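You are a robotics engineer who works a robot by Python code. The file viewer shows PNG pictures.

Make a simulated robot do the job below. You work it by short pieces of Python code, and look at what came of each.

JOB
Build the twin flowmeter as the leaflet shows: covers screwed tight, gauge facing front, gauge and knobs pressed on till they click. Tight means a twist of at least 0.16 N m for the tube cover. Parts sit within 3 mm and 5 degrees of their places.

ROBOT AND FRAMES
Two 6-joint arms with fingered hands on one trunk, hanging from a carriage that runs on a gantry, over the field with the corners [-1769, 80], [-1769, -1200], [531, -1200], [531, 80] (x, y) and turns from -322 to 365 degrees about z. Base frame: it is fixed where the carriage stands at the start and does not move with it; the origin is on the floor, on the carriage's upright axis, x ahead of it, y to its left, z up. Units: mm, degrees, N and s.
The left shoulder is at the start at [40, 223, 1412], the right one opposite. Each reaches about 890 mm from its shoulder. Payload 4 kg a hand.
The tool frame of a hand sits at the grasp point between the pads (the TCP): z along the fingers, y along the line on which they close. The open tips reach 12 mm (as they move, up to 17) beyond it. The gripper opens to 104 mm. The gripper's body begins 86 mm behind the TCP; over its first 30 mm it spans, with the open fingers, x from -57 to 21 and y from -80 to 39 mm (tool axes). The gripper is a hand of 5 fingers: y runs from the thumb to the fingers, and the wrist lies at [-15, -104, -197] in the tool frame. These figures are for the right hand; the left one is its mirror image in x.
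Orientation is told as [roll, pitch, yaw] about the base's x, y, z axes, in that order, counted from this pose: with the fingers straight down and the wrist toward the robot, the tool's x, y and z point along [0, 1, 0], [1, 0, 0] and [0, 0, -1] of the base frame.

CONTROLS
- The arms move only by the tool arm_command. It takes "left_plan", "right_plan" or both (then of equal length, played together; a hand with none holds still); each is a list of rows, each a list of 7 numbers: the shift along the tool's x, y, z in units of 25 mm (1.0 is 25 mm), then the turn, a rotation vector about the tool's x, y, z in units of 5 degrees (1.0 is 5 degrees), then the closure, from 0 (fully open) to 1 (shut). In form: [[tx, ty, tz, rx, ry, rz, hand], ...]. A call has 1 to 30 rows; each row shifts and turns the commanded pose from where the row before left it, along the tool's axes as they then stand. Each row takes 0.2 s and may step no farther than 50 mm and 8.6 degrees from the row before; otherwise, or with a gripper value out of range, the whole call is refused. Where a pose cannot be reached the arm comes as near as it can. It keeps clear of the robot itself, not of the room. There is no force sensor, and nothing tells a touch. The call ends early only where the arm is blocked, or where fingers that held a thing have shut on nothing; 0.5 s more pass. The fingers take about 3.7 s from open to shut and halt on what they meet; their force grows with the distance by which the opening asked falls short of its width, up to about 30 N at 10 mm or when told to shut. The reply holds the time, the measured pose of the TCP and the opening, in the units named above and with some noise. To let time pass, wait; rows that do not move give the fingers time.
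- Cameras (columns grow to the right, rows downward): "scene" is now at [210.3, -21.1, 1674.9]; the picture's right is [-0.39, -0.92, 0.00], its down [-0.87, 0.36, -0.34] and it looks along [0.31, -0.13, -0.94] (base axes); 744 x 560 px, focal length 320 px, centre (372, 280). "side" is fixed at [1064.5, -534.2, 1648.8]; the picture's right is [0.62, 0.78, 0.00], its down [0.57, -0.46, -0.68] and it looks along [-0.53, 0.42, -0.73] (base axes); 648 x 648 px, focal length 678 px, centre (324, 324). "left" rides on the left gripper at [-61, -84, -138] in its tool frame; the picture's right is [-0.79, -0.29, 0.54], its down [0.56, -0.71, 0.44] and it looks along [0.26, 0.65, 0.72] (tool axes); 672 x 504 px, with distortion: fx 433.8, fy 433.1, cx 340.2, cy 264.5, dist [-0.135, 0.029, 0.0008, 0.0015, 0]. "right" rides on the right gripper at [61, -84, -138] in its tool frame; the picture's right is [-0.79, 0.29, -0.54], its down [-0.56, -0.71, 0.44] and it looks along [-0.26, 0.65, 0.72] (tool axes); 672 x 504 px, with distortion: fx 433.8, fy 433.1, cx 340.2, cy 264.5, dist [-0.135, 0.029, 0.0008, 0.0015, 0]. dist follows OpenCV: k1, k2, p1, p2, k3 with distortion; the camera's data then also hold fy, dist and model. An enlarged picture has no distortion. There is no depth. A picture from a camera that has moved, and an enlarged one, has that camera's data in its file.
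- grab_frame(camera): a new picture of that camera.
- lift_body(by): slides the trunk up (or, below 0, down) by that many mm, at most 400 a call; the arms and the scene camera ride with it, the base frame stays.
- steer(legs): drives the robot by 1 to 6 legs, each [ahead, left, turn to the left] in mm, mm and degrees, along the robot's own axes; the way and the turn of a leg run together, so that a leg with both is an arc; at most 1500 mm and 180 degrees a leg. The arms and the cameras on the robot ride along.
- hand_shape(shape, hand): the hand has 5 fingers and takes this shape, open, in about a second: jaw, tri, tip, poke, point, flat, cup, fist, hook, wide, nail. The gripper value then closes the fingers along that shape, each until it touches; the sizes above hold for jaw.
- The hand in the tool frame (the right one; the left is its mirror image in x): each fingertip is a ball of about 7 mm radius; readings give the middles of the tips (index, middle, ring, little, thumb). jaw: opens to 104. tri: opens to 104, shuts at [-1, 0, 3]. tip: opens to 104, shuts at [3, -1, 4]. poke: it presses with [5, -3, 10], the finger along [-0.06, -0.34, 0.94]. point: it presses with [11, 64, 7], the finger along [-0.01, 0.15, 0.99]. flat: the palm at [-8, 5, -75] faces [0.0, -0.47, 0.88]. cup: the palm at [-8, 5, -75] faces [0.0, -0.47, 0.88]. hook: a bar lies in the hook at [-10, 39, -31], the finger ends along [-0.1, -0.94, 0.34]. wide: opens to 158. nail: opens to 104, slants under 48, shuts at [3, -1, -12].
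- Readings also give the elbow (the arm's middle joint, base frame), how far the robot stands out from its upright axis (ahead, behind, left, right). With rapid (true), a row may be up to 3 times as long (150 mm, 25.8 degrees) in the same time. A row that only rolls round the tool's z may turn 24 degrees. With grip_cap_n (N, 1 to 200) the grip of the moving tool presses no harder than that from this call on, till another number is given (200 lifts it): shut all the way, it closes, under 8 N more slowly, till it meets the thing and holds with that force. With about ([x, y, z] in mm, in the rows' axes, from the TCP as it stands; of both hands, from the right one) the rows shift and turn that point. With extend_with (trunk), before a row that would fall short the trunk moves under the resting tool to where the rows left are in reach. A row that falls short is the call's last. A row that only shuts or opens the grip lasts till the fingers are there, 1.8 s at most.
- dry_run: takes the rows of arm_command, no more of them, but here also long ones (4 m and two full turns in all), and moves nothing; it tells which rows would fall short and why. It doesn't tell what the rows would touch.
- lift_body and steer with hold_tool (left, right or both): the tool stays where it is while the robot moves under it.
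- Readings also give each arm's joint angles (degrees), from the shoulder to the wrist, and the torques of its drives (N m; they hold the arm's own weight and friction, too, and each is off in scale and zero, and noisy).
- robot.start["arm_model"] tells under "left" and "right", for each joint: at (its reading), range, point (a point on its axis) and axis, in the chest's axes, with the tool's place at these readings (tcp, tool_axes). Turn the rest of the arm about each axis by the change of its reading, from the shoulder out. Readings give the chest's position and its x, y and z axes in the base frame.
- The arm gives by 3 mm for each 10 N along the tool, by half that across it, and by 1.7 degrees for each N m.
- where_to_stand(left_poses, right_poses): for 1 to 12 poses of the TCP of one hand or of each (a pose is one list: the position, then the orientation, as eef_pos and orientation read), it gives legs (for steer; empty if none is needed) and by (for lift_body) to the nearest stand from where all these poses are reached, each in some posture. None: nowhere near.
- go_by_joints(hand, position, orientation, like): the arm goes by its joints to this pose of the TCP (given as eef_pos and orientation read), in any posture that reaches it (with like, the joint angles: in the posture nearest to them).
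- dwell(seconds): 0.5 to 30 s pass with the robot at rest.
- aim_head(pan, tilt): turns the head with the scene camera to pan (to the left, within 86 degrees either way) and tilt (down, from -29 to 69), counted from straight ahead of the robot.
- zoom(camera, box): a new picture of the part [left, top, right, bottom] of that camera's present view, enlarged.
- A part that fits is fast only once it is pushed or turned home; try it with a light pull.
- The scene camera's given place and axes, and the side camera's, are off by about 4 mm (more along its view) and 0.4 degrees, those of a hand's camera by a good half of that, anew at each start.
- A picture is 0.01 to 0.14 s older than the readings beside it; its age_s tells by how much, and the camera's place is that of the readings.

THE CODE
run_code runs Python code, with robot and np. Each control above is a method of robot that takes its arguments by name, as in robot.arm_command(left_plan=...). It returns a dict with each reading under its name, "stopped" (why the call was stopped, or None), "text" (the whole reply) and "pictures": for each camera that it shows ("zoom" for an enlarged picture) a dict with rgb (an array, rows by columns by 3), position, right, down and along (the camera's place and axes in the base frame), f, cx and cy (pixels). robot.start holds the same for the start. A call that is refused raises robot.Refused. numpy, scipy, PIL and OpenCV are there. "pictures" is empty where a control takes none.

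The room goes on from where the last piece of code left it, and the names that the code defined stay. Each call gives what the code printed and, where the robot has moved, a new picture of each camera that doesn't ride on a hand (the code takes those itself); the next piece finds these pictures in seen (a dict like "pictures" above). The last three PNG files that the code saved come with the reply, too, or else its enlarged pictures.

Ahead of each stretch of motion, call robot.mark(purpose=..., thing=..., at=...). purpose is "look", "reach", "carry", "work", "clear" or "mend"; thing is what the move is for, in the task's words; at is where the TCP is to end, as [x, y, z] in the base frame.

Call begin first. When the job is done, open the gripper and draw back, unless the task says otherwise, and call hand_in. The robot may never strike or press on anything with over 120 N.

Request:
begin()

```text
The code runs in /workdir/runs/start0.
clock: 0.0
left_eef_pos: [595.4, 182.9, 1229.2]
left_orientation: [-0.1, 0.0, 0.0]
left_gripper_width: 103.6
left_shape: jaw
left_fingertips: [[-11.8, 58.1, 2.3], [9.4, 59.2, 4.0], [30.4, 59.0, 0.2], [55.7, 54.8, -18.0], [-0.7, -59.6, 1.6]]
left_joint angles: [43.6, -16.1, 0.0, 101.3, -16.7, -107.4, -3.2]
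left_joint torques: [17.98, -3.39, 1.85, 5.28, -0.62, 0.75, 0.34]
left_elbow: [289.1, 127.1, 1192.5]
right_eef_pos: [510.4, -279.2, 1143.4]
right_orientation: [0.0, 0.1, 0.1]
right_gripper_width: 103.5
right_shape: jaw
right_fingertips: [[11.3, 57.4, 2.6], [-10.2, 59.2, 3.5], [-30.7, 58.9, -0.1], [-55.5, 54.8, -17.8], [0.2, -59.2, 1.8]]
right_joint angles: [22.7, 32.9, 0.0, 114.7, -148.0, 96.6, -166.8]
right_joint torques: [14.1, 6.73, -0.04, 4.48, 0.37, -0.71, 0.05]
right_elbow: [179.0, -412.4, 1155.5]
trunk travel left (down, up): [-585.0, 215.0]
robot x, y, heading: [0.6, 0.8, 0.0]
stands out: [671.0, 94.0, 292.0, 483.0]
chest position: [-0.1, 0.5, 1412.7]
chest axes: [[1.0, 0.0, 0.0], [0.0, 1.0, 0.0], [0.0, 0.0, 1.0]]
head pan, tilt: [-22.7, 70.1]
at 0 s; pictures: scene, side
```

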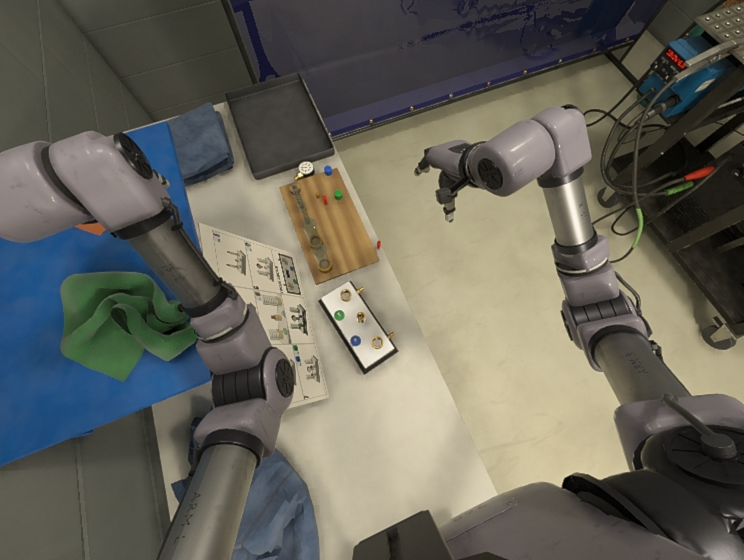

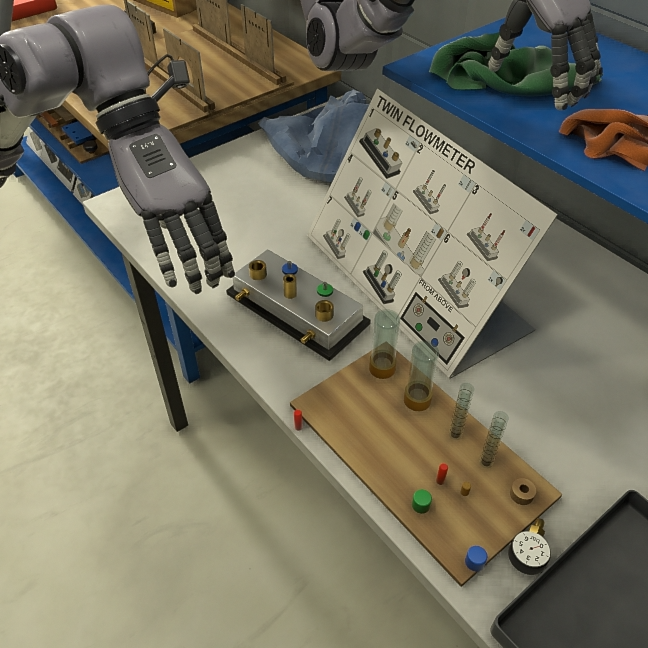

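```python
from PIL import Image
import cv2
def save(p,name):
    Image.fromarray(np.asarray(p['rgb']).astype(np.uint8)).save(name)
print(robot.start.keys())
r=robot.zoom(camera='side',box=[300,80,570,380]); save(r['pictures']['zoom'],'a.png'); print(r['text']); print(r['pictures']['zoom']['rgb'].shape)
r=robot.zoom(camera='side',box=[340,95,460,215]); save(r['pictures']['zoom'],'b.png')
r=robot.zoom(camera='side',box=[420,155,540,275]); save(r['pictures']['zoom'],'c.png')
print(robot.start['arm_model'])
```

```text
dict_keys(['stopped', 'text', 'clock', 'left_eef_pos', 'left_orientation', 'left_gripper_width', 'left_shape', 'left_fingertips', 'left_joint angles', 'left_joint torques', 'left_elbow', 'right_eef_pos', 'right_orientation', 'right_gripper_width', 'right_shape', 'right_fingertips', 'right_joint angles', 'right_joint torques', 'right_elbow', 'trunk travel left (down, up)', 'robot x, y, heading', 'stands out', 'chest position', 'chest axes', 'head pan, tilt', 'pictures', 'arm_model'])
2.16 times; it has an f, cx and cy of its own
(648, 648, 3)
{'left': {'at': [43.63, -16.08, 0.0, 101.26, -16.66, -107.44, -3.19], 'range': [[-66.0, 170.0], [-23.0, 147.0], [0.0, 0.0], [2.0, 144.0], [-164.0, 164.0], [-115.0, 115.0], [-172.0, 172.0]], 'point': [[40.0, 152.4, 0.0], [40.0, 223.0, 0.0], [108.4, 194.4, -71.8], [290.1, 127.7, -218.5], [371.4, 124.8, -154.7], [490.6, 198.7, 13.7], [523.6, 198.6, -30.2]], 'axis': [[0.0, -1.0, 0.0], [0.7238, 0.0, 0.69], [0.0, 0.0, 0.0], [-0.191, -0.9609, 0.2004], [-0.5804, -0.0541, -0.8125], [0.0439, -0.9984, 0.0351], [-0.6017, 0.0016, 0.7987]], 'slides': [False, False, False, False, False, False, False], 'tcp': [595.0, 183.3, -183.5], 'tool_axes': [[0.0006, 1.0, -0.0016], [1.0, -0.0006, -0.0001], [-0.0001, -0.0016, -1.0]]}, 'right': {'at':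 [22.71, 32.87, 0.0, 114.69, -148.03, 96.64, -166.81], 'range': [[-66.0, 170.0], [-23.0, 147.0], [0.0, 0.0], [2.0, 144.0], [-164.0, 164.0], [-115.0, 115.0], [-172.0, 172.0]], 'point': [[40.0, -152.3, 0.0], [40.0, -223.0, 0.0], [73.5, -279.0, -80.0], [179.5, -409.8, -254.9], [269.5, -402.3, -204.7], [405.7, -293.7, -71.7], [438.8, -293.7, -115.6]], 'axis': [[0.0, -1.0, 0.0], [-0.9225, 0.0, -0.386], [0.0, 0.0, 0.0], [-0.2095, -0.8399, 0.5007], [0.7027, 0.2267, 0.6744], [-0.1823, 0.9736, -0.1374], [0.6019, 0.0, -0.7986]], 'slides': [False, False, False, False, False, False, False], 'tcp': [510.2, -278.7, -268.9], 'tool_axes': [[0.0, 1.0, 0.0], [1.0, 0.0, 0.0001], [0.0001, 0.0, -1.0]]}}
at 0 s; pictures: a.png, b.png, c.png
```

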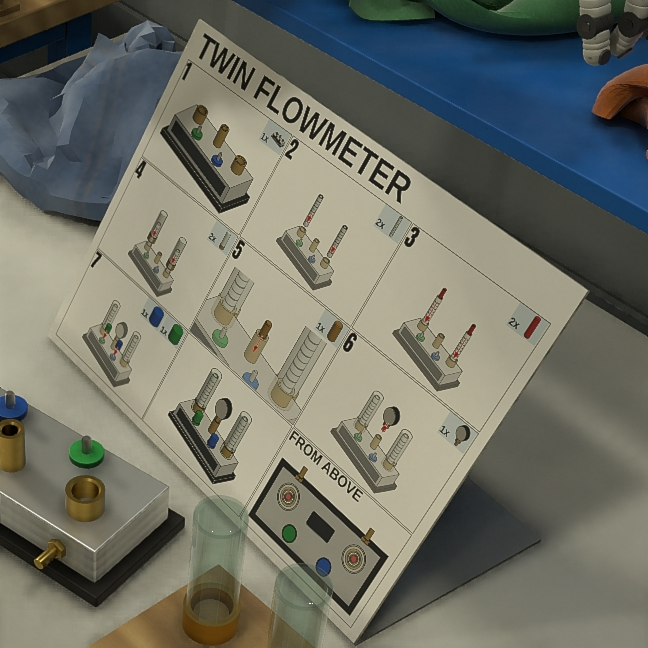

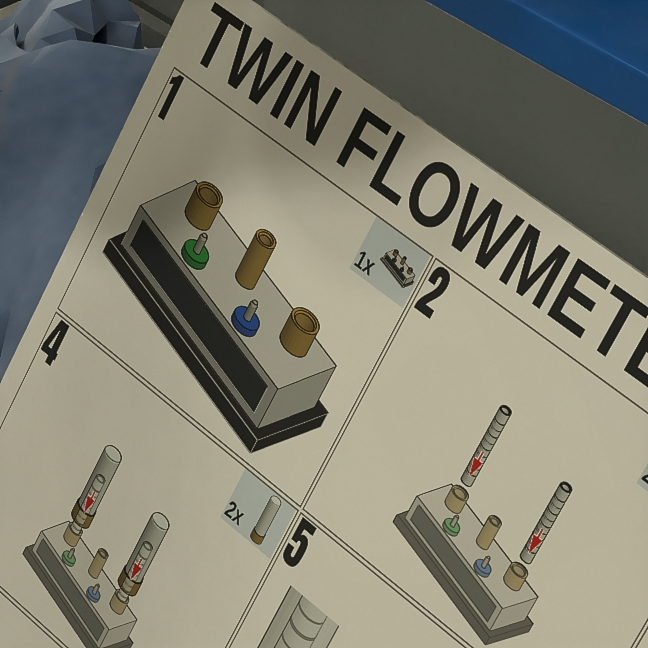

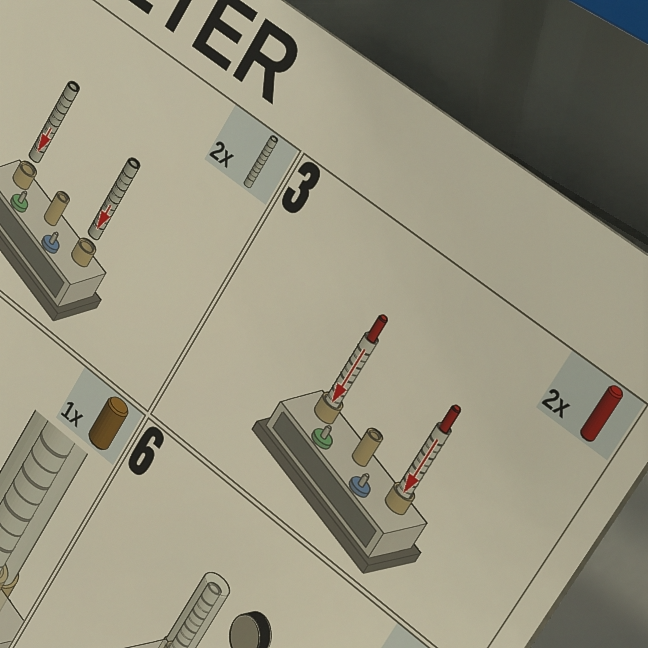

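```python
def zm(cam,box,name):
    r=robot.zoom(camera=cam,box=box); p=r['pictures']['zoom']; save(p,name); return p
zm('side',[310,165,418,273],'a.png')
zm('side',[400,220,508,328],'b.png')
zm('side',[355,245,470,360],'c.png')
```

```text
at 0 s; pictures: a.png, b.png, c.png
```

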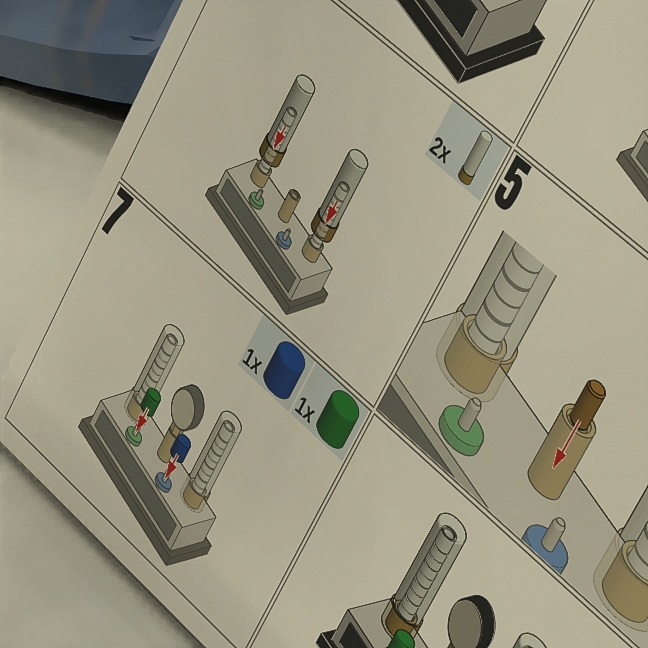

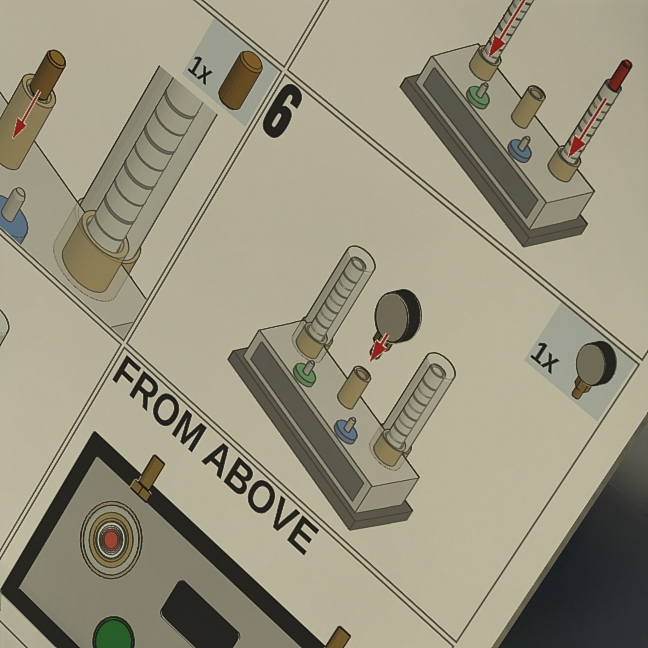

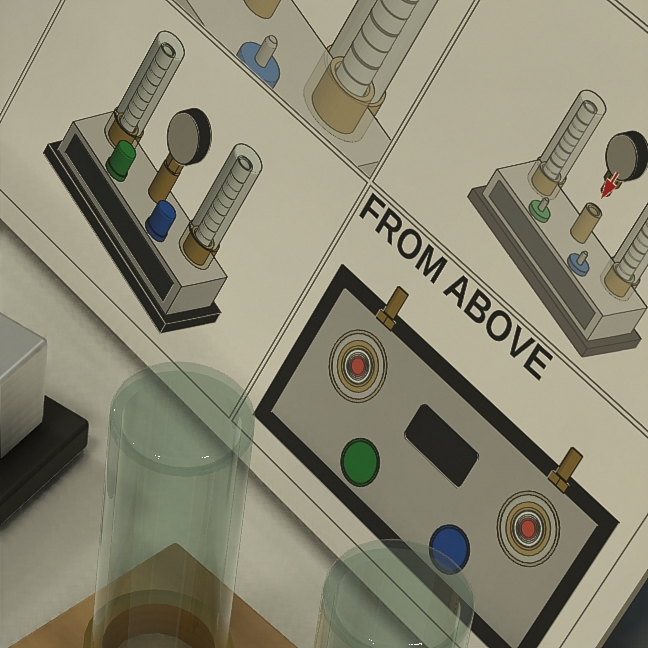

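```python
S1=zm('side',[220,225,380,385],'a.png')
S2=zm('side',[350,295,520,465],'b.png')
S3=zm('side',[400,430,570,600],'c.png')
```

```text
at 0 s; pictures: a.png, b.png, c.png
```

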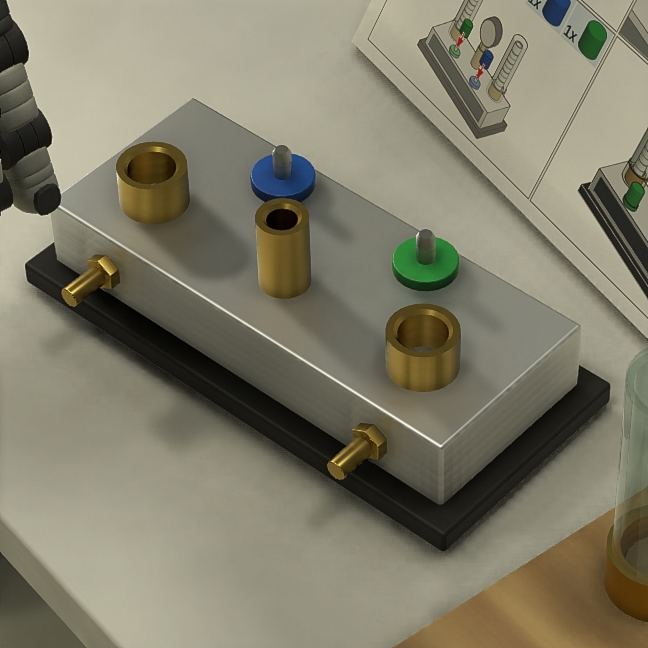

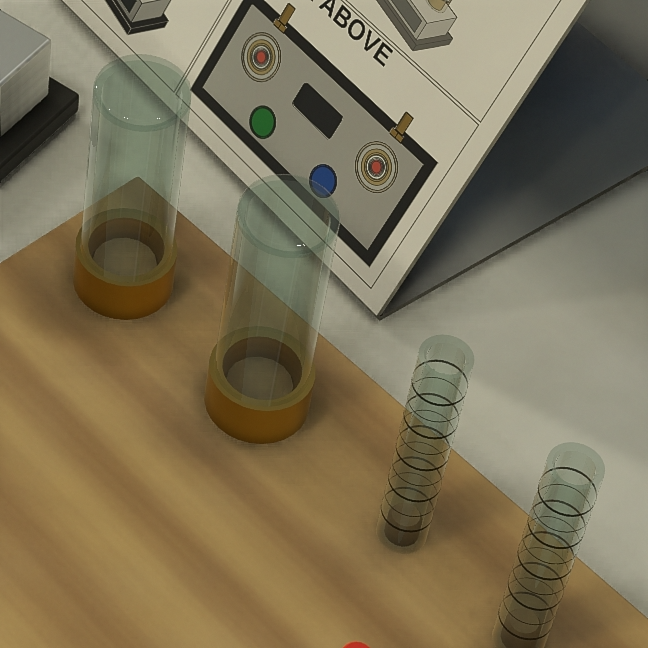

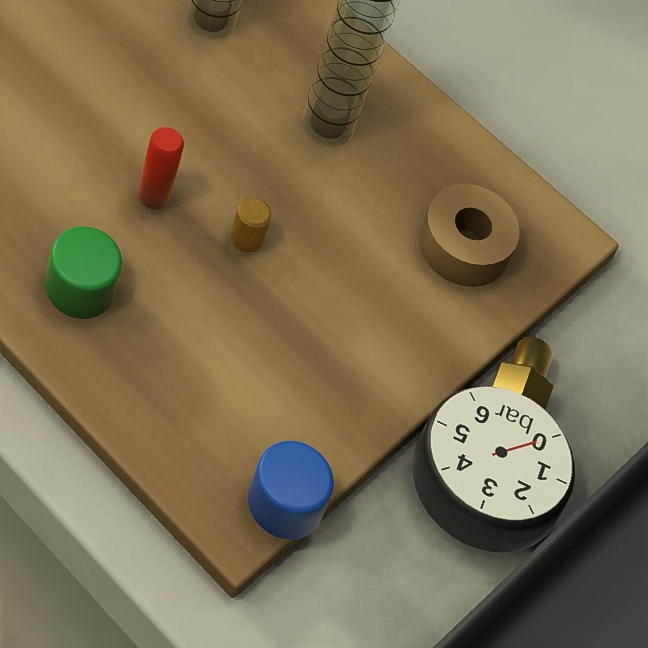

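```python
C1=zm('scene',[305,272,415,382],'a.png')
C2=zm('scene',[270,150,400,290],'b.png')
S4=zm('side',[250,360,358,468],'c.png')
for p in (C1,C2,S1,S2,S3,S4):
    print({k:(v if k!='rgb' else v.shape) for k,v in p.items()})
```

```text
{'position': array([ 210.3,  -21.1, 1674.9]), 'right': array([-0.3859, -0.9226,  0.    ]), 'down': array([-0.8673,  0.3628, -0.3408]), 'along': array([ 0.3144, -0.1315, -0.9402]), 'f': 1626.7, 'cx': 433.1, 'cy': 40.7, 'age_s': 0.037, 'rgb': (560, 744, 3)}
{'position': array([ 210.3,  -21.1, 1674.9]), 'right': array([-0.3859, -0.9226,  0.    ]), 'down': array([-0.8673,  0.3628, -0.3408]), 'along': array([ 0.3144, -0.1315, -0.9402]), 'f': 1278.1, 'cx': 520.0, 'cy': 520.0, 'age_s': 0.037, 'rgb': (560, 744, 3)}
{'position': array([1064.5, -534.2, 1648.8]), 'right': array([0.6237, 0.7817, 0.    ]), 'down': array([ 0.5731, -0.4572, -0.6801]), 'along': array([-0.5316,  0.4241, -0.7331]), 'f': 2745.6, 'cx': 421.2, 'cy': 400.9, 'age_s': 0.095, 'rgb': (648, 648, 3)}
{'position': array([1064.5, -534.2, 1648.8]), 'right': array([0.6237, 0.7817, 0.    ]), 'down': array([ 0.5731, -0.4572, -0.6801]), 'along': array([-0.5316,  0.4241, -0.7331]), 'f': 2584.1, 'cx': -99.1, 'cy': 110.5, 'age_s': 0.095, 'rgb': (648, 648, 3)}
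{'position': array([1064.5, -534.2, 1648.8]), 'right': array([0.6237, 0.7817, 0.    ]), 'down': array([ 0.5731, -0.4572, -0.6801]), 'along': array([-0.5316,  0.4241, -0.7331]), 'f': 2584.1, 'cx': -289.7, 'cy': -404.0, 'age_s': 0.095, 'rgb': (648, 648, 3)}
{'position': array([1064.5, -534.2, 1648.8]), 'right': array([0.6237, 0.7817, 0.    ]), 'down': array([ 0.5731, -0.4572, -0.6801]), 'along': array([-0.5316,  0.4241, -0.7331]), 'f': 4067.5, 'cx': 444.0, 'cy': -216.0, 'age_s': 0.095, 'rgb': (648, 648, 3)}
at 0 s; pictures: a.png, b.png, c.png
```

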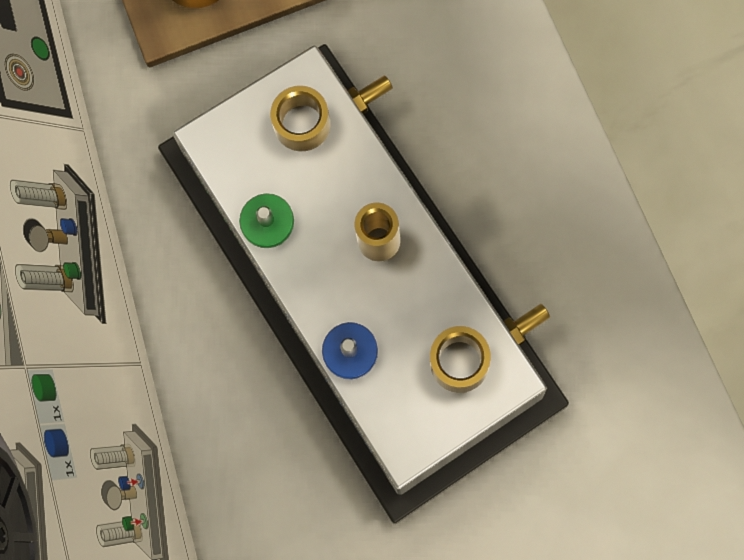

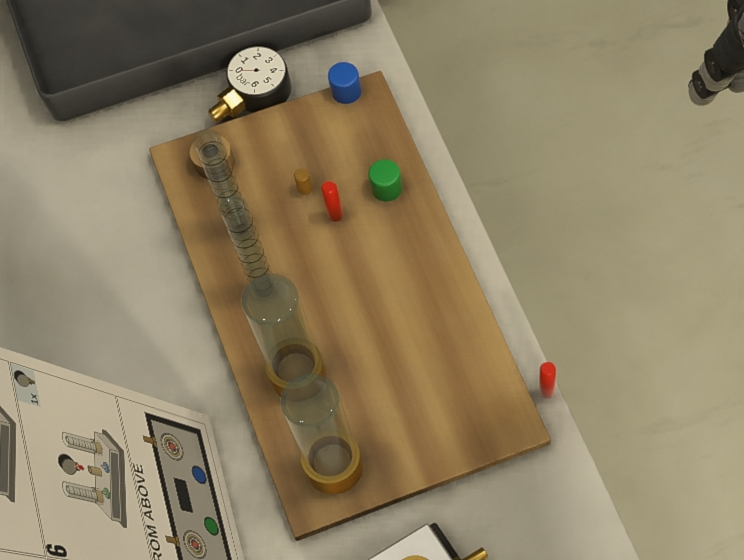

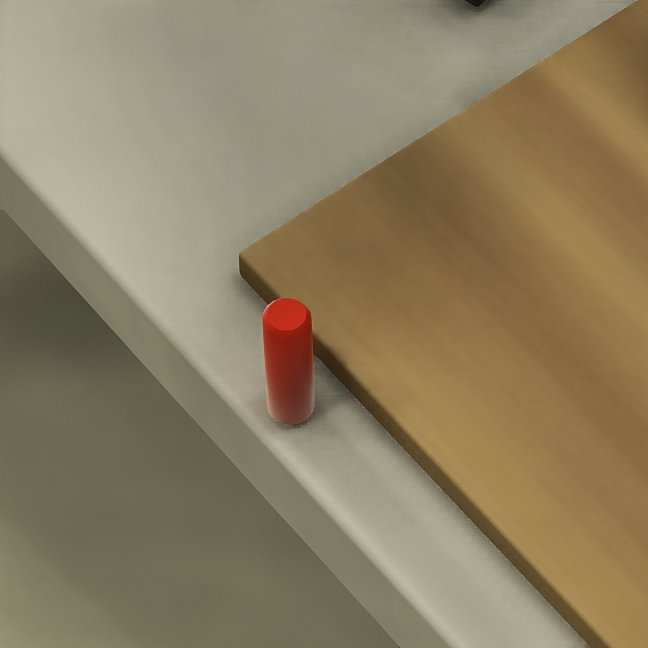

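```python
np.set_printoptions(precision=1,suppress=True,linewidth=160)
from scipy.spatial.transform import Rotation as Rot
from scipy.optimize import least_squares
def ray(p,u,v):
    if 'dist' in p and p.get('dist') is not None:
        K=np.array([[p['f'],0,p['cx']],[0,p.get('fy',p['f']),p['cy']],[0,0,1]])
        x,y=cv2.undistortPoints(np.array([[[u,v]]],float),K,np.array(p['dist'],float))[0,0]
    else:
        x=(u-p['cx'])/p['f']; y=(v-p['cy'])/p['f']
    d=np.array(p['right'])*x+np.array(p['down'])*y+np.array(p['along'])
    return np.array(p['position'],float),d/np.linalg.norm(d)
def tri(*obs):
    A=np.zeros((3,3));b=np.zeros(3);rs=[]
    for p,u,v in obs:
        o,d=ray(p,u,v);M=np.eye(3)-np.outer(d,d);A+=M;b+=M@o;rs.append((o,M))
    X=np.linalg.solve(A,b)
    return X,[round(float(np.linalg.norm(M@(X-o))),1) for o,M in rs]
def onz(p,u,v,z):
    o,d=ray(p,u,v);return o+d*(z-o[2])/d[2]
def proj(p,X):
    X=np.atleast_2d(X)-np.array(p['position'])
    c=np.stack([X@np.array(p['right']),X@np.array(p['down']),X@np.array(p['along'])],1)
    if 'dist' in p and p.get('dist') is not None:
        K=np.array([[p['f'],0,p['cx']],[0,p.get('fy',p['f']),p['cy']],[0,0,1]])
        return cv2.projectPoints(c.reshape(-1,1,3),np.zeros(3),np.zeros(3),K,np.array(p['dist'],float))[0].reshape(-1,2)
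    return np.stack([p['cx']+p['f']*c[:,0]/c[:,2],p['cy']+p['f']*c[:,1]/c[:,2]],1)
F={
'sockG top':((C1,299.5,114),(S1,423,328)),
'sockB top':((C1,460,357),(S1,152,163)),
'post top':((C1,377,224),(S1,282,214)),
'stemG top':((C1,263,214),(S1,426,234)),
'stemB top':((C1,348,346),(S1,282,150)),
'blk c1':((C1,317,47),(S1,442,446)),
'blk c2':((C1,174,133),(S1,580,326)),
'blk c3':((C1,398,490),(S1,193,98)),
'blk c4':((C1,546,390),(S1,54,203)),
'plate c2':((C1,159,146),(S1,610,386)),
'plate c1':((C1,324,44),(S1,444,537)),
'plate c4':((C1,568,402),(S1,25,264)),
'gauge ctr':((C2,256,70),(S3,501,452)),
'blue top':((C2,344,76),(S3,294,475)),
'green top':((C2,385,173),(S3,85,257)),
'filter top':((C2,302,176),(S3,254,211)),
'float1 top':((C2,330,187),(S3,167,140)),
'float2 top':((C2,548,368),(S4,287,314)),
'board c1':((C2,381,71),(S3,234,585)),
'board c2':((C2,150,149),(S3,618,244)),
'board c3':((C2,550,440),(S4,240,254)),
'board c4':((C2,296,537),(S2,138,177)),
'cov1 top':((C2,309,401),(S2,141,90)),
'cov2 top':((C2,269,298),(S2,289,213)),
'tube1 top':((C2,233,207),(S2,446,357)),
'tube2 top':((C2,209,144),(S2,576,466)),
}
for k,v in F.items(): print(k,*tri(*v))
```

```text
sockG top [468.6 -55.8 868.1] [1.7, 1.7]
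sockB top [321.1 -83.9 867.6] [2.0, 2.0]
post top [395.1 -70.1 884.5] [1.8, 1.8]
stemG top [426.3 -19.9 866.8] [2.1, 2.1]
stemB top [347.5 -35.1 866.3] [2.2, 2.2]
blk c1 [507.5 -78.3 847.1] [0.9, 0.9]
blk c2 [491.3   8.5 846.6] [1.8, 1.8]
blk c3 [275.9 -32.1 845.2] [2.2, 2.2]
blk c4 [ 292.9 -118.5  843.9] [1.1, 1.1]
plate c2 [499.7  19.9 810.2] [1.9, 1.9]
plate c1 [520.5 -86.1 809.8] [2.0, 2.0]
plate c4 [ 285.6 -131.5  809.9] [2.2, 2.2]
gauge ctr [935.  -93.  824.3] [0.9, 0.9]
blue top [ 898.3 -155.6  829.3] [0.3, 0.3]
green top [ 798.8 -153.8  829.7] [0.7, 0.7]
filter top [822.6 -93.3 827.6] [0.7, 0.7]
float1 top [ 790.1 -107.9  848.4] [0.7, 0.7]
float2 top [ 590.3 -203.3  837.9] [1.1, 1.1]
board c1 [ 907.6 -189.   808.8] [0.6, 0.6]
board c2 [907.8   9.5 808.6] [0.7, 0.7]
board c3 [ 549.6 -188.4  806.3] [1.3, 1.3]
board c4 [549.7   9.9 807.3] [1.4, 1.4]
cov1 top [588.6 -33.5 923.5] [2.0, 2.0]
cov2 top [669.6 -33.9 924.8] [1.8, 1.8]
tube1 top [749.6 -34.1 919.9] [1.8, 1.8]
tube2 top [808.3 -33.7 917.6] [0.3, 0.3]
at 0 s; pictures: none, as the robot has not moved
```

```python
def gf(cam,name=None):
    r=robot.grab_frame(camera=cam); p=r['pictures'][cam]
    if name: save(p,name)
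    return p
R0=gf('right','a.png'); L0=gf('left','b.png')
for p in (R0,L0): print({k:(v if k!='rgb' else v.shape) for k,v in p.items()})
S5=zm('side',[110,170,260,320],'c.png')
r=robot.grab_frame(camera='side'); print(r.keys(), r['text'])
```

```text
{'position': array([ 427. , -217.9, 1280.1]), 'right': array([ 0.3, -0.8,  0.5]), 'down': array([-0.7, -0.6, -0.4]), 'along': array([ 0.6, -0.3, -0.7]), 'f': 433.8, 'cx': 340.2, 'cy': 264.5, 'fy': 433.1, 'dist': array([-0.1,  0. ,  0. ,  0. ,  0. ]), 'model': 'radial', 'age_s': 0.048, 'rgb': (504, 672, 3)}
{'position': array([ 510.2,  124.9, 1367. ]), 'right': array([-0.3, -0.8, -0.5]), 'down': array([-0.7,  0.6, -0.4]), 'along': array([ 0.6,  0.3, -0.7]), 'f': 433.8, 'cx': 340.2, 'cy': 264.5, 'fy': 433.1, 'dist': array([-0.1,  0. ,  0. ,  0. ,  0. ]), 'model': 'radial', 'age_s': 0.032, 'rgb': (504, 672, 3)}
dict_keys(['stopped', 'text', 'taken', 'pictures']) taken
at 0 s; pictures: a.png, b.png, c.png
```

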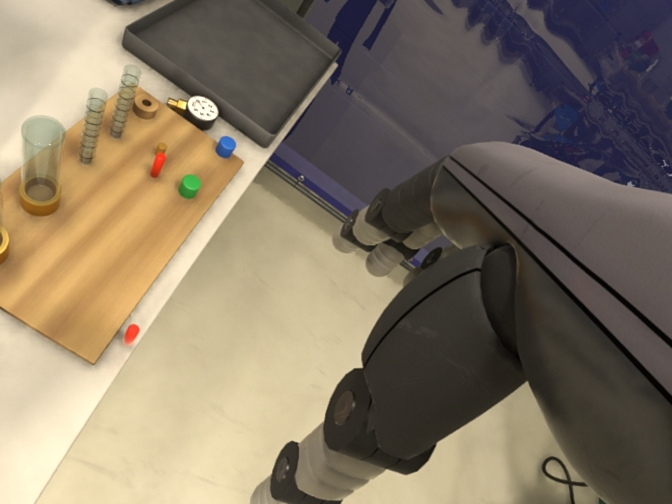

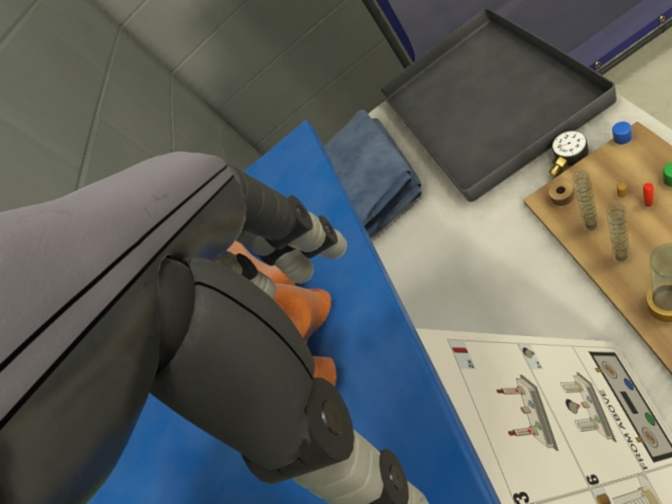

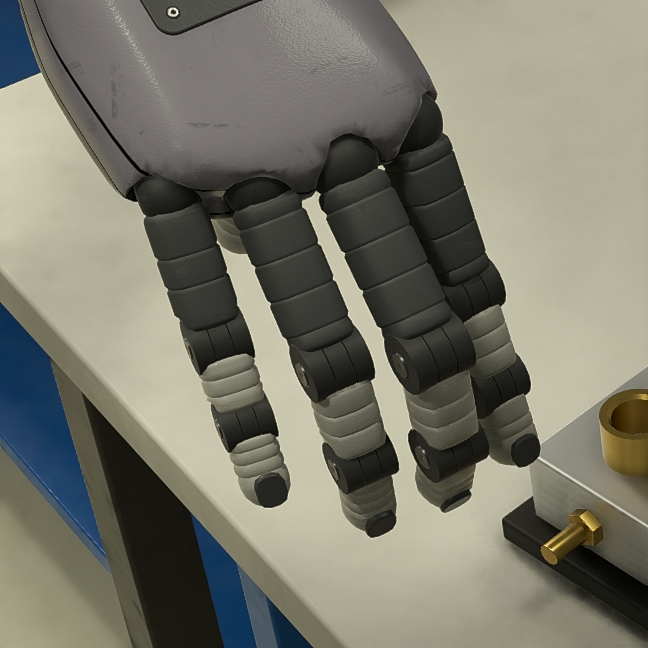

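```python
R1=zm('right',[70,60,270,210],'a.png'); R2=zm('right',[20,260,180,380],'b.png'); L1=zm('left',[492,105,672,240],'c.png')
for p in (R1,L1): print({k:(v if k!='rgb' else v.shape) for k,v in p.items()})
```

```text
{'position': array([ 427. , -217.9, 1280.1]), 'right': array([ 0.3, -0.8,  0.5]), 'down': array([-0.7, -0.6, -0.4]), 'along': array([ 0.6, -0.3, -0.7]), 'f': 1292.2, 'cx': 882.4, 'cy': 668.9, 'age_s': 0.048, 'rgb': (506, 672, 3)}
{'position': array([ 510.2,  124.9, 1367. ]), 'right': array([-0.3, -0.8, -0.5]), 'down': array([-0.7,  0.6, -0.4]), 'along': array([ 0.6,  0.3, -0.7]), 'f': 1378.6, 'cx': -490.0, 'cy': 573.2, 'age_s': 0.032, 'rgb': (506, 672, 3)}
at 0 s; pictures: a.png, b.png, c.png
```

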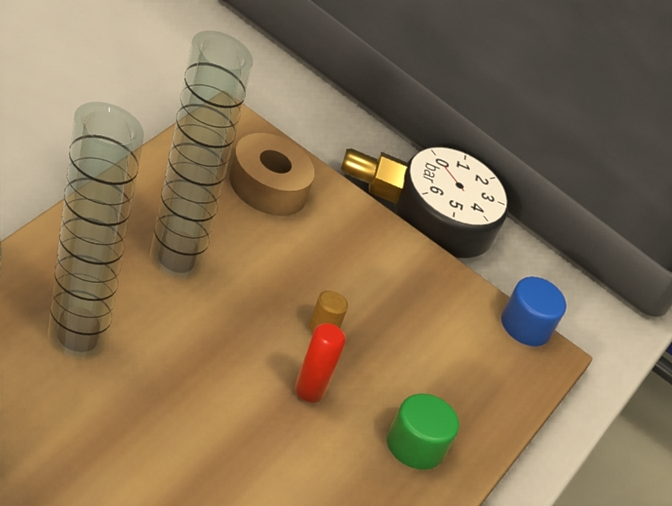

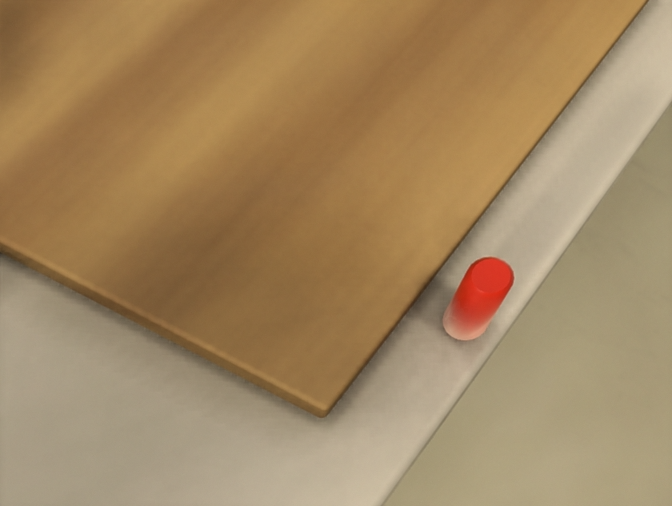

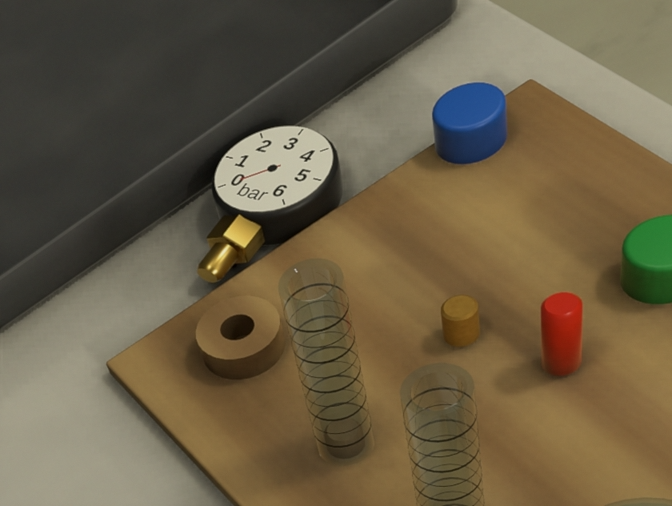

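```python
C3=zm('scene',[385,135,509,228],'a.png'); S6=zm('side',[485,0,615,130],'b.png'); R3=zm('right',[300,170,460,290],'c.png')
def pose_of(r,h):
    p=np.array(r[h+'_eef_pos'],float); o=r[h+'_orientation']
    return p, ori2R(o)
R00=np.array([[0,1,0],[1,0,0],[0,0,-1.]]).T
def ori2R(o): return Rot.from_euler('xyz',o,degrees=True).as_matrix()@R00
def R2ori(R): return Rot.from_matrix(R@R00.T).as_euler('xyz',degrees=True)
def tips(r,h):
    p,R=pose_of(r,h); return p+np.array(r[h+'_fingertips'])@R.T
def draw(p,name,pts=(),circles=(),lines=(),balls=(),col=(255,0,255)):
    im=np.ascontiguousarray(np.asarray(p['rgb']).astype(np.uint8)).copy()
    S=16
    for X in pts:
        u=proj(p,X)[0]; cv2.drawMarker(im,(int(round(u[0])),int(round(u[1]))),col,cv2.MARKER_CROSS,8,1)
    for L in lines:
        u=proj(p,np.array(L)); cv2.polylines(im,[np.round((u-0.5)*S).astype(np.int32)],False,col,1,cv2.LINE_AA,4)
    for X,rr in balls:
        d=X-p['position']; d/=np.linalg.norm(d)
        u=proj(p,circ(X,rr,d)); cv2.polylines(im,[np.round((u-0.5)*S).astype(np.int32)],True,(0,255,255),1,cv2.LINE_AA,4)
    for c in circles:
        u=proj(p,circ(*c)); cv2.polylines(im,[np.round((u-0.5)*S).astype(np.int32)],True,col,1,cv2.LINE_AA,4)
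    Image.fromarray(im).save(name)
def circ(c,r,n=(0,0,1),N=48):
    n=np.array(n,float);n/=np.linalg.norm(n)
    a=np.cross(n,[1,0,0]) if abs(n[0])<0.9 else np.cross(n,[0,1,0]);a/=np.linalg.norm(a);b=np.cross(n,a)
    t=np.linspace(0,2*np.pi,N,endpoint=False)
    return np.array(c,float)+r*(np.outer(np.cos(t),a)+np.outer(np.sin(t),b))
st=robot.start
draw(C3,'a.png',balls=[(t,7) for t in tips(st,'right')])
draw(S5,'b.png',balls=[(t,7) for t in tips(st,'right')])
draw(R3,'c.png',balls=[(t,7) for t in tips(st,'right')])
```

```text
at 0 s; pictures: a.png, b.png, c.png
```

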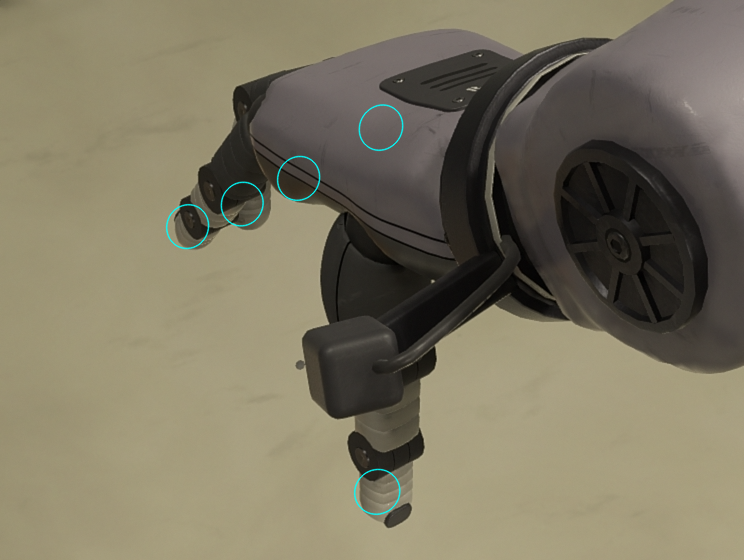

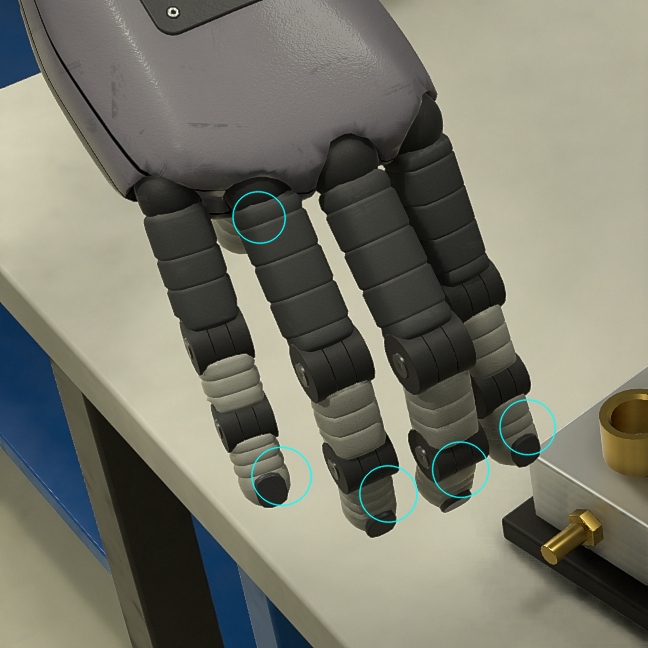

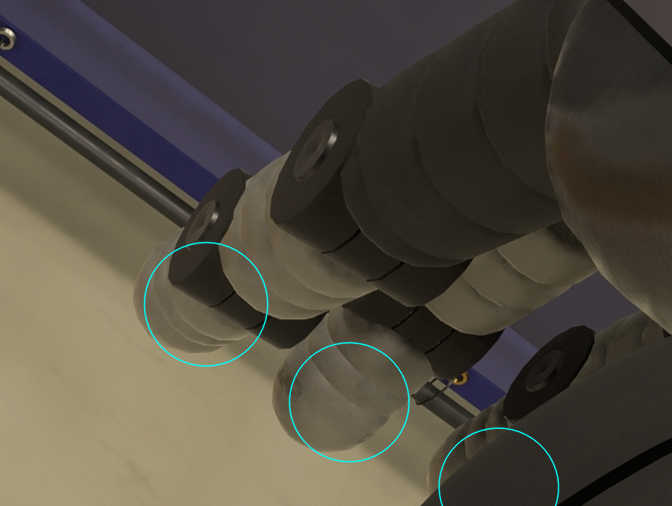

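```python
L2=zm('left',[220,180,380,300],'b.png')
draw(S6,'a.png',balls=[(t,7) for t in tips(st,'left')])
draw(L2,'b.png',balls=[(t,7) for t in tips(st,'left')])
L3=zm('left',[412,309,672,504],'c.png')
```

```text
at 0 s; pictures: a.png, b.png, c.png
```

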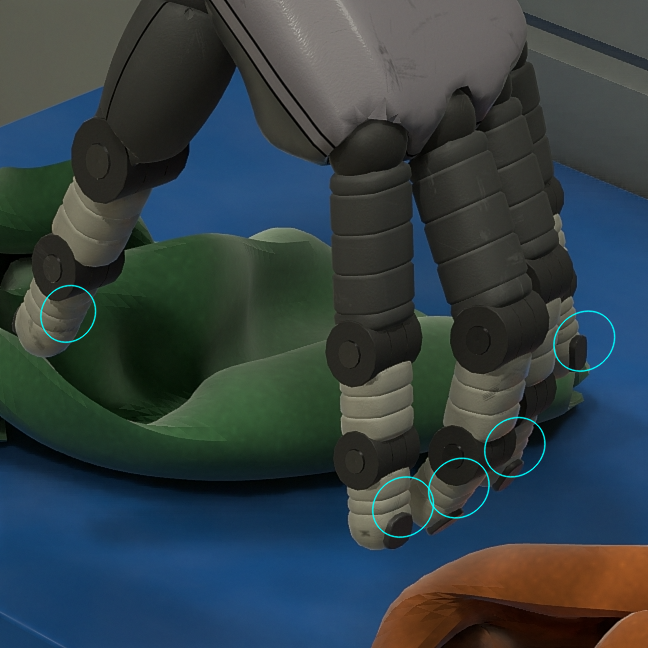

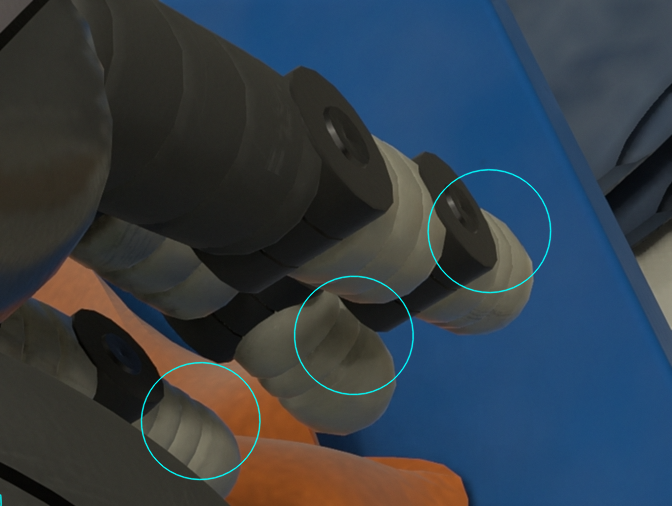

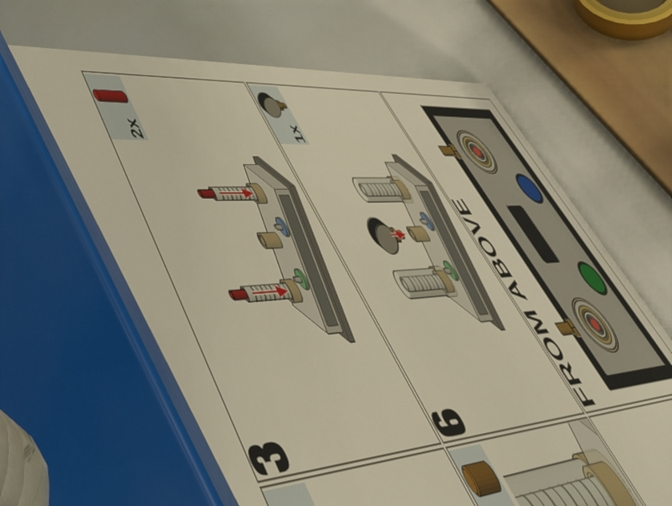

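```python
S7=zm('side',[425,370,533,478],'a.png'); S8=zm('side',[350,303,460,413],'b.png'); S9=zm('side',[460,472,568,580],'c.png')
```

```text
at 0 s; pictures: a.png, b.png, c.png
```

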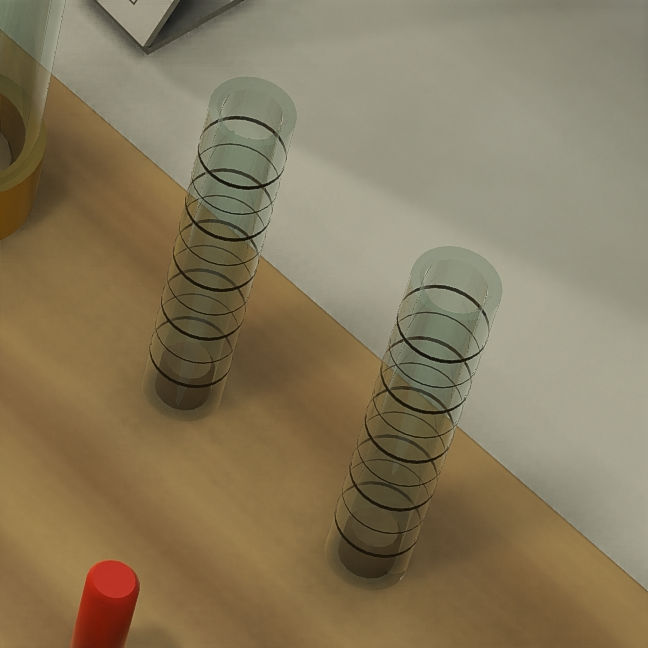

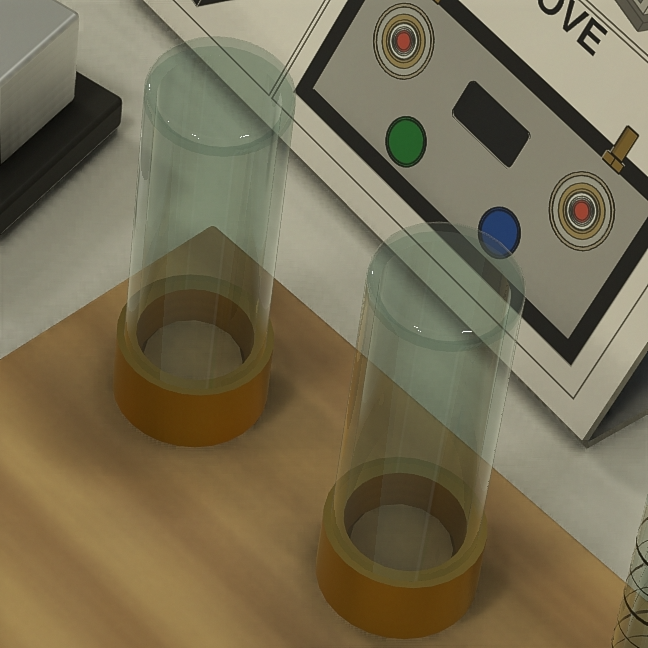

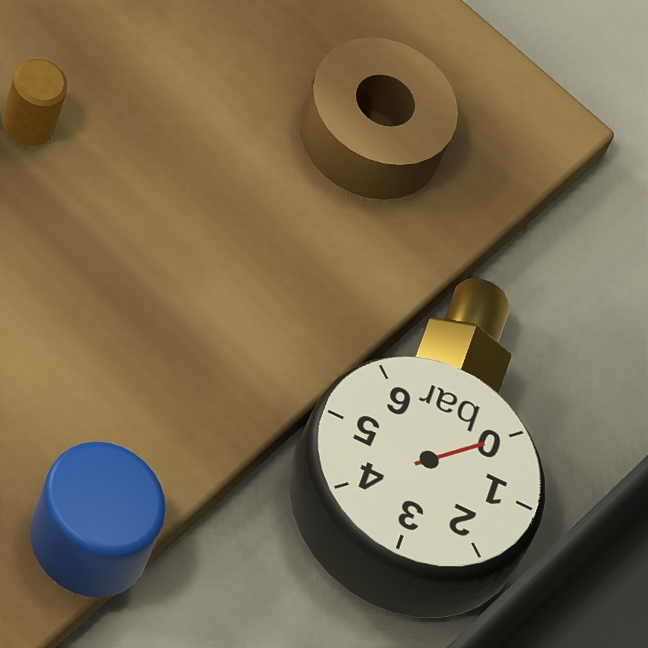

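```python
for p in (C1,C2,C3): p['cam']='scene'
for p in (S1,S2,S3,S4,S5,S6,S7,S8,S9): p['cam']='side'
for p in (R0,R1,R2,R3): p['cam']='right'
for p in (L0,L1,L2,L3): p['cam']='left'
CAL={k:np.zeros(6) for k in ('scene','side','right','left')}
def cor(p,cal=None):
    if p.get('corr'): p=p['raw']
    c=(cal or CAL)[p['cam']]
    M=np.array([p['right'],p['down'],p['along']],float).T
    U,_,Vt=np.linalg.svd(M); M=U@Vt
    M2=M@Rot.from_rotvec(np.radians(c[3:])).as_matrix()
    q=dict(p); q['raw']=p; q['corr']=True
    q['position']=np.array(p['position'])+M@c[:3]; q['right'],q['down'],q['along']=M2.T
    return q
def zm(cam,box,name=None):
    r=robot.zoom(camera=cam,box=[float(b) for b in box]); p=r['pictures']['zoom']; p['cam']=cam
    if name: save(p,name)
    return p
def gf(cam,name=None):
    r=robot.grab_frame(camera=cam); p=r['pictures'][cam]; p['cam']=cam
    if name: save(p,name)
    return p
G={k:list(v) for k,v in F.items() if not k.startswith(('cov','tube'))}
G['gauge ctr']+= [(R1,459.5,185.5),(L1,272,168),(S9,429,460)]
G['blue top']+= [(R1,540,297),(L1,470,106),(S9,106,494)]
G['green top']+= [(R1,428,417)]
G['filter top']+= [(R1,333,302),(L1,460,306),(S9,41,80)]
G['float1 top']+= [(R1,330,334),(L1,562,303),(S7,114,579)]
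G['float2 top']+= [(R2,492,275)]
G['board c1']+= [(R1,592,356),(L1,530,79)]
G['board c2']+= [(L1,107,361),(S9,614,133)]
G['board c3']+= [(R2,325,407)]
G['holder']=[(S3,473,223),(R1,276,162),(L1,237,327),(S9,385,100)]
G['tube1']=[(S7,252,113),(R1,109,126),(L1,437,386)]
G['tube2']=[(S7,456,286),(R1,222,52),(L1,311,281)]
tr=tips(st,'right'); tl=tips(st,'left')
KN=[(tr[0],S5,515,441),(tr[1],S5,444,484),(tr[2],S5,368,508),(tr[3],S5,262,478),
    (tr[4],C3,385,502),(tr[0],C3,190,226),(tr[1],C3,248,207),
    (tr[0],R3,195,290),(tr[1],R3,333,392),
    (tl[4],S6,43,330),(tl[0],S6,378,520),(tl[1],S6,438,503),
    (tl[0],L2,472,272),(tl[1],L2,336,375)]
def BA(G,KN,verbose=True):
    cams=list(CAL); names=list(G)
    X0=np.array([tri(*[(cor(p),u,v) for p,u,v in G[n]])[0] for n in names])
    def res(x,show=False):
        cal={c:x[6*i:6*i+6] for i,c in enumerate(cams)}; X=x[24:].reshape(-1,3); out=[];cache={}
        def cp(p):
            if id(p) not in cache: cache[id(p)]=cor(p,cal)
            return cache[id(p)]
        for c in cams:
            s=1 if c in('scene','side') else 0.55
            out+=list(cal[c]/(s*np.array([3,3,5,.3,.3,.3])))
        for n,Xi in zip(names,X):
            es=[]
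            for p,u,v in G[n]:
                q=cp(p); e=(proj(q,Xi)[0]-[u,v])*((Xi-q['position'])@q['along'])/q['f']; out+=list(e/0.45); es.append(np.linalg.norm(e))
            if show: print(n,Xi,np.array(es))
        for Xi,p,u,v in KN:
            q=cp(p); e=(proj(q,Xi)[0]-[u,v])*((Xi-q['position'])@q['along'])/q['f']; out+=list(e/1.0)
            if show: print('tip',p['cam'],e)
        D=dict(zip(names,X))
        for grp in (['board c1','board c2','board c3','board c4'],['blk c1','blk c2','blk c3','blk c4'],['sockG top','sockB top'],['blue top','green top'],['plate c1','plate c2','plate c4']):
            z=np.array([D[g][2] for g in grp]); out+=list((z-z.mean())/0.3)
        return np.array(out)
    x0=np.r_[np.concatenate([CAL[c] for c in cams]),X0.ravel()]
    s=least_squares(res,x0,loss='soft_l1',f_scale=2)
    if verbose: res(s.x,True)
    for i,c in enumerate(cams): CAL[c]=s.x[6*i:6*i+6]; print(c,np.round(CAL[c],2).tolist())
    return dict(zip(names,s.x[24:].reshape(-1,3)))
P=BA(G,KN)
```

```text
sockG top [470.3 -52.6 872.6] [0.1 0.1]
sockB top [323.5 -80.7 872.7] [0.1 0.1]
post top [397.2 -66.9 889.2] [0.1 0.1]
stemG top [428.2 -16.8 871.4] [0.2 0.2]
stemB top [349.8 -32.1 871.4] [0.1 0.1]
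blk c1 [509.1 -74.8 850.8] [0.7 0.8]
blk c2 [492.9  11.6 850.7] [0. 0.]
blk c3 [278.6 -29.2 850.7] [0.1 0.1]
blk c4 [ 295.8 -115.3  850.5] [0.8 0.9]
plate c2 [501.4  23.  814.7] [0.1 0.2]
plate c1 [522.  -82.7 814.7] [0.5 0.6]
plate c4 [ 288.3 -127.9  814.9] [0.5 0.7]
gauge ctr [935.9 -89.2 825.9] [0.8 0.2 0.3 0.3 0.1]
blue top [ 899.1 -151.6  832.2] [0.4 0.3 0.3 0.4 0.6]
green top [ 799.6 -149.7  832.3] [0.4 0.2 0.6]
filter top [823.6 -89.8 830.7] [0.4 0.1 0.3 0.3 0.4]
float1 top [ 791.  -103.9  851. ] [0.5 0.1 0.3 0.1 0.3]
float2 top [ 591.7 -199.5  841.8] [0.2 0.1 0.2]
board c1 [ 908.7 -184.7  811.1] [0.1 0.7 0.4 0.3]
board c2 [909.   13.2 811. ] [0.2 0.1 0.2 0.3]
board c3 [ 551.2 -184.6  811. ] [0.3 0.3 0.2]
board c4 [551.2  13.2 811.1] [0.2 0.3]
holder [874.7 -30.9 827.2] [0.3 0.5 0.3 0.1]
tube1 [750.5 -31.1 922. ] [0.1 0.4 0.4]
tube2 [810.4 -31.  921.6] [0.2 0.2 0.1]
tip side [-1.1 -0.5]
tip side [-0.1 -0.6]
tip side [ 0.9 -0.5]
tip side [0.6 2.6]
tip scene [-0.3 -1.6]
tip scene [1.5 1.5]
tip scene [0.4 0.3]
tip right [-0.5  0.6]
tip right [ 0.1 -0.1]
tip side [ 1.  -0.6]
tip side [0.6 0.1]
tip side [-0.5 -0.4]
tip left [ 0.3 -0.9]
tip left [ 0.5 -0.9]
scene [0.85, -1.92, 0.89, -0.03, -0.22, -0.13]
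side [2.11, -0.78, -0.24, 0.16, 0.16, 0.09]
right [1.59, 0.93, -1.84, -0.07, 0.01, 0.38]
left [1.62, -3.13, -0.57, 0.17, 0.01, 0.09]
at 0 s; pictures: none, as the robot has not moved
```

```python
S10=zm('side',[240,232,348,340]); C4=zm('scene',[300,274,424,367])
def dia(p,u1,v1,u2,v2,z):
    q=cor(p);a=onz(q,u1,v1,z);b=onz(q,u2,v2,z);return np.linalg.norm(a-b).round(1),(a+b)/2
Z=np.array([0,0,1.])
cs=[(P['sockG top'],15),(P['sockG top'],11.8),(P['sockB top'],15),(P['sockB top'],11.8),(P['post top'],11),(P['post top'],7),(P['stemG top'],3.5),(P['stemB top'],3.5),
 (P['stemG top']-15*Z,13),(P['stemB top']-15*Z,13),(P['sockG top']-22*Z,15),(P['sockB top']-22*Z,15),(P['post top']-38.5*Z,11)]
draw(cor(S10),'a.png',circles=cs); draw(cor(C4),'b.png',circles=cs); save(S10,'c.png')
print('tube',dia(S7,411,282,502,290,922),dia(S7,424,283,488,289,922))
print('float',dia(S7,87,580,140,586,849))
print('filter',dia(S9,13,81,67,86,829))
print('knob',dia(S9,46,495,165,505,831))
print('cover',dia(S8,144,92,296,102,927),dia(S8,367,280,525,292,927),dia(S8,117,332,273,338,833),dia(S8,136,332,255,338,833),dia(S8,321,520,489,526,833))
print('gauge',dia(S9,311,455,545,470,826))
print('stem',dia(S9,452,300,508,312,814))
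print('holder',dia(S9,356,97,415,103,827))
```

```text
tube (np.float64(19.5), array([810.7, -31.4, 922. ])) (np.float64(13.7), array([810.6, -31.5, 922. ]))
float (np.float64(11.8), array([ 790.9, -103.3,  849. ]))
filter (np.float64(12.1), array([823.8, -89.4, 829. ]))
knob (np.float64(24.6), array([ 900. , -151.6,  831. ]))
cover (np.float64(37.8), array([591.4, -31.6, 927. ])) (np.float64(37.5), array([671. , -31.4, 927. ])) (np.float64(41.5), array([590.2, -30.6, 833. ])) (np.float64(31.7), array([590.3, -30.5, 833. ])) (np.float64(42.8), array([670.3, -30.8, 833. ]))
gauge (np.float64(48.9), array([936. , -89.9, 826. ]))
stem (np.float64(12.1), array([917.9, -46.1, 814. ]))
holder (np.float64(13.1), array([874.8, -30.6, 827. ]))
at 0 s; pictures: a.png, b.png, c.png
```

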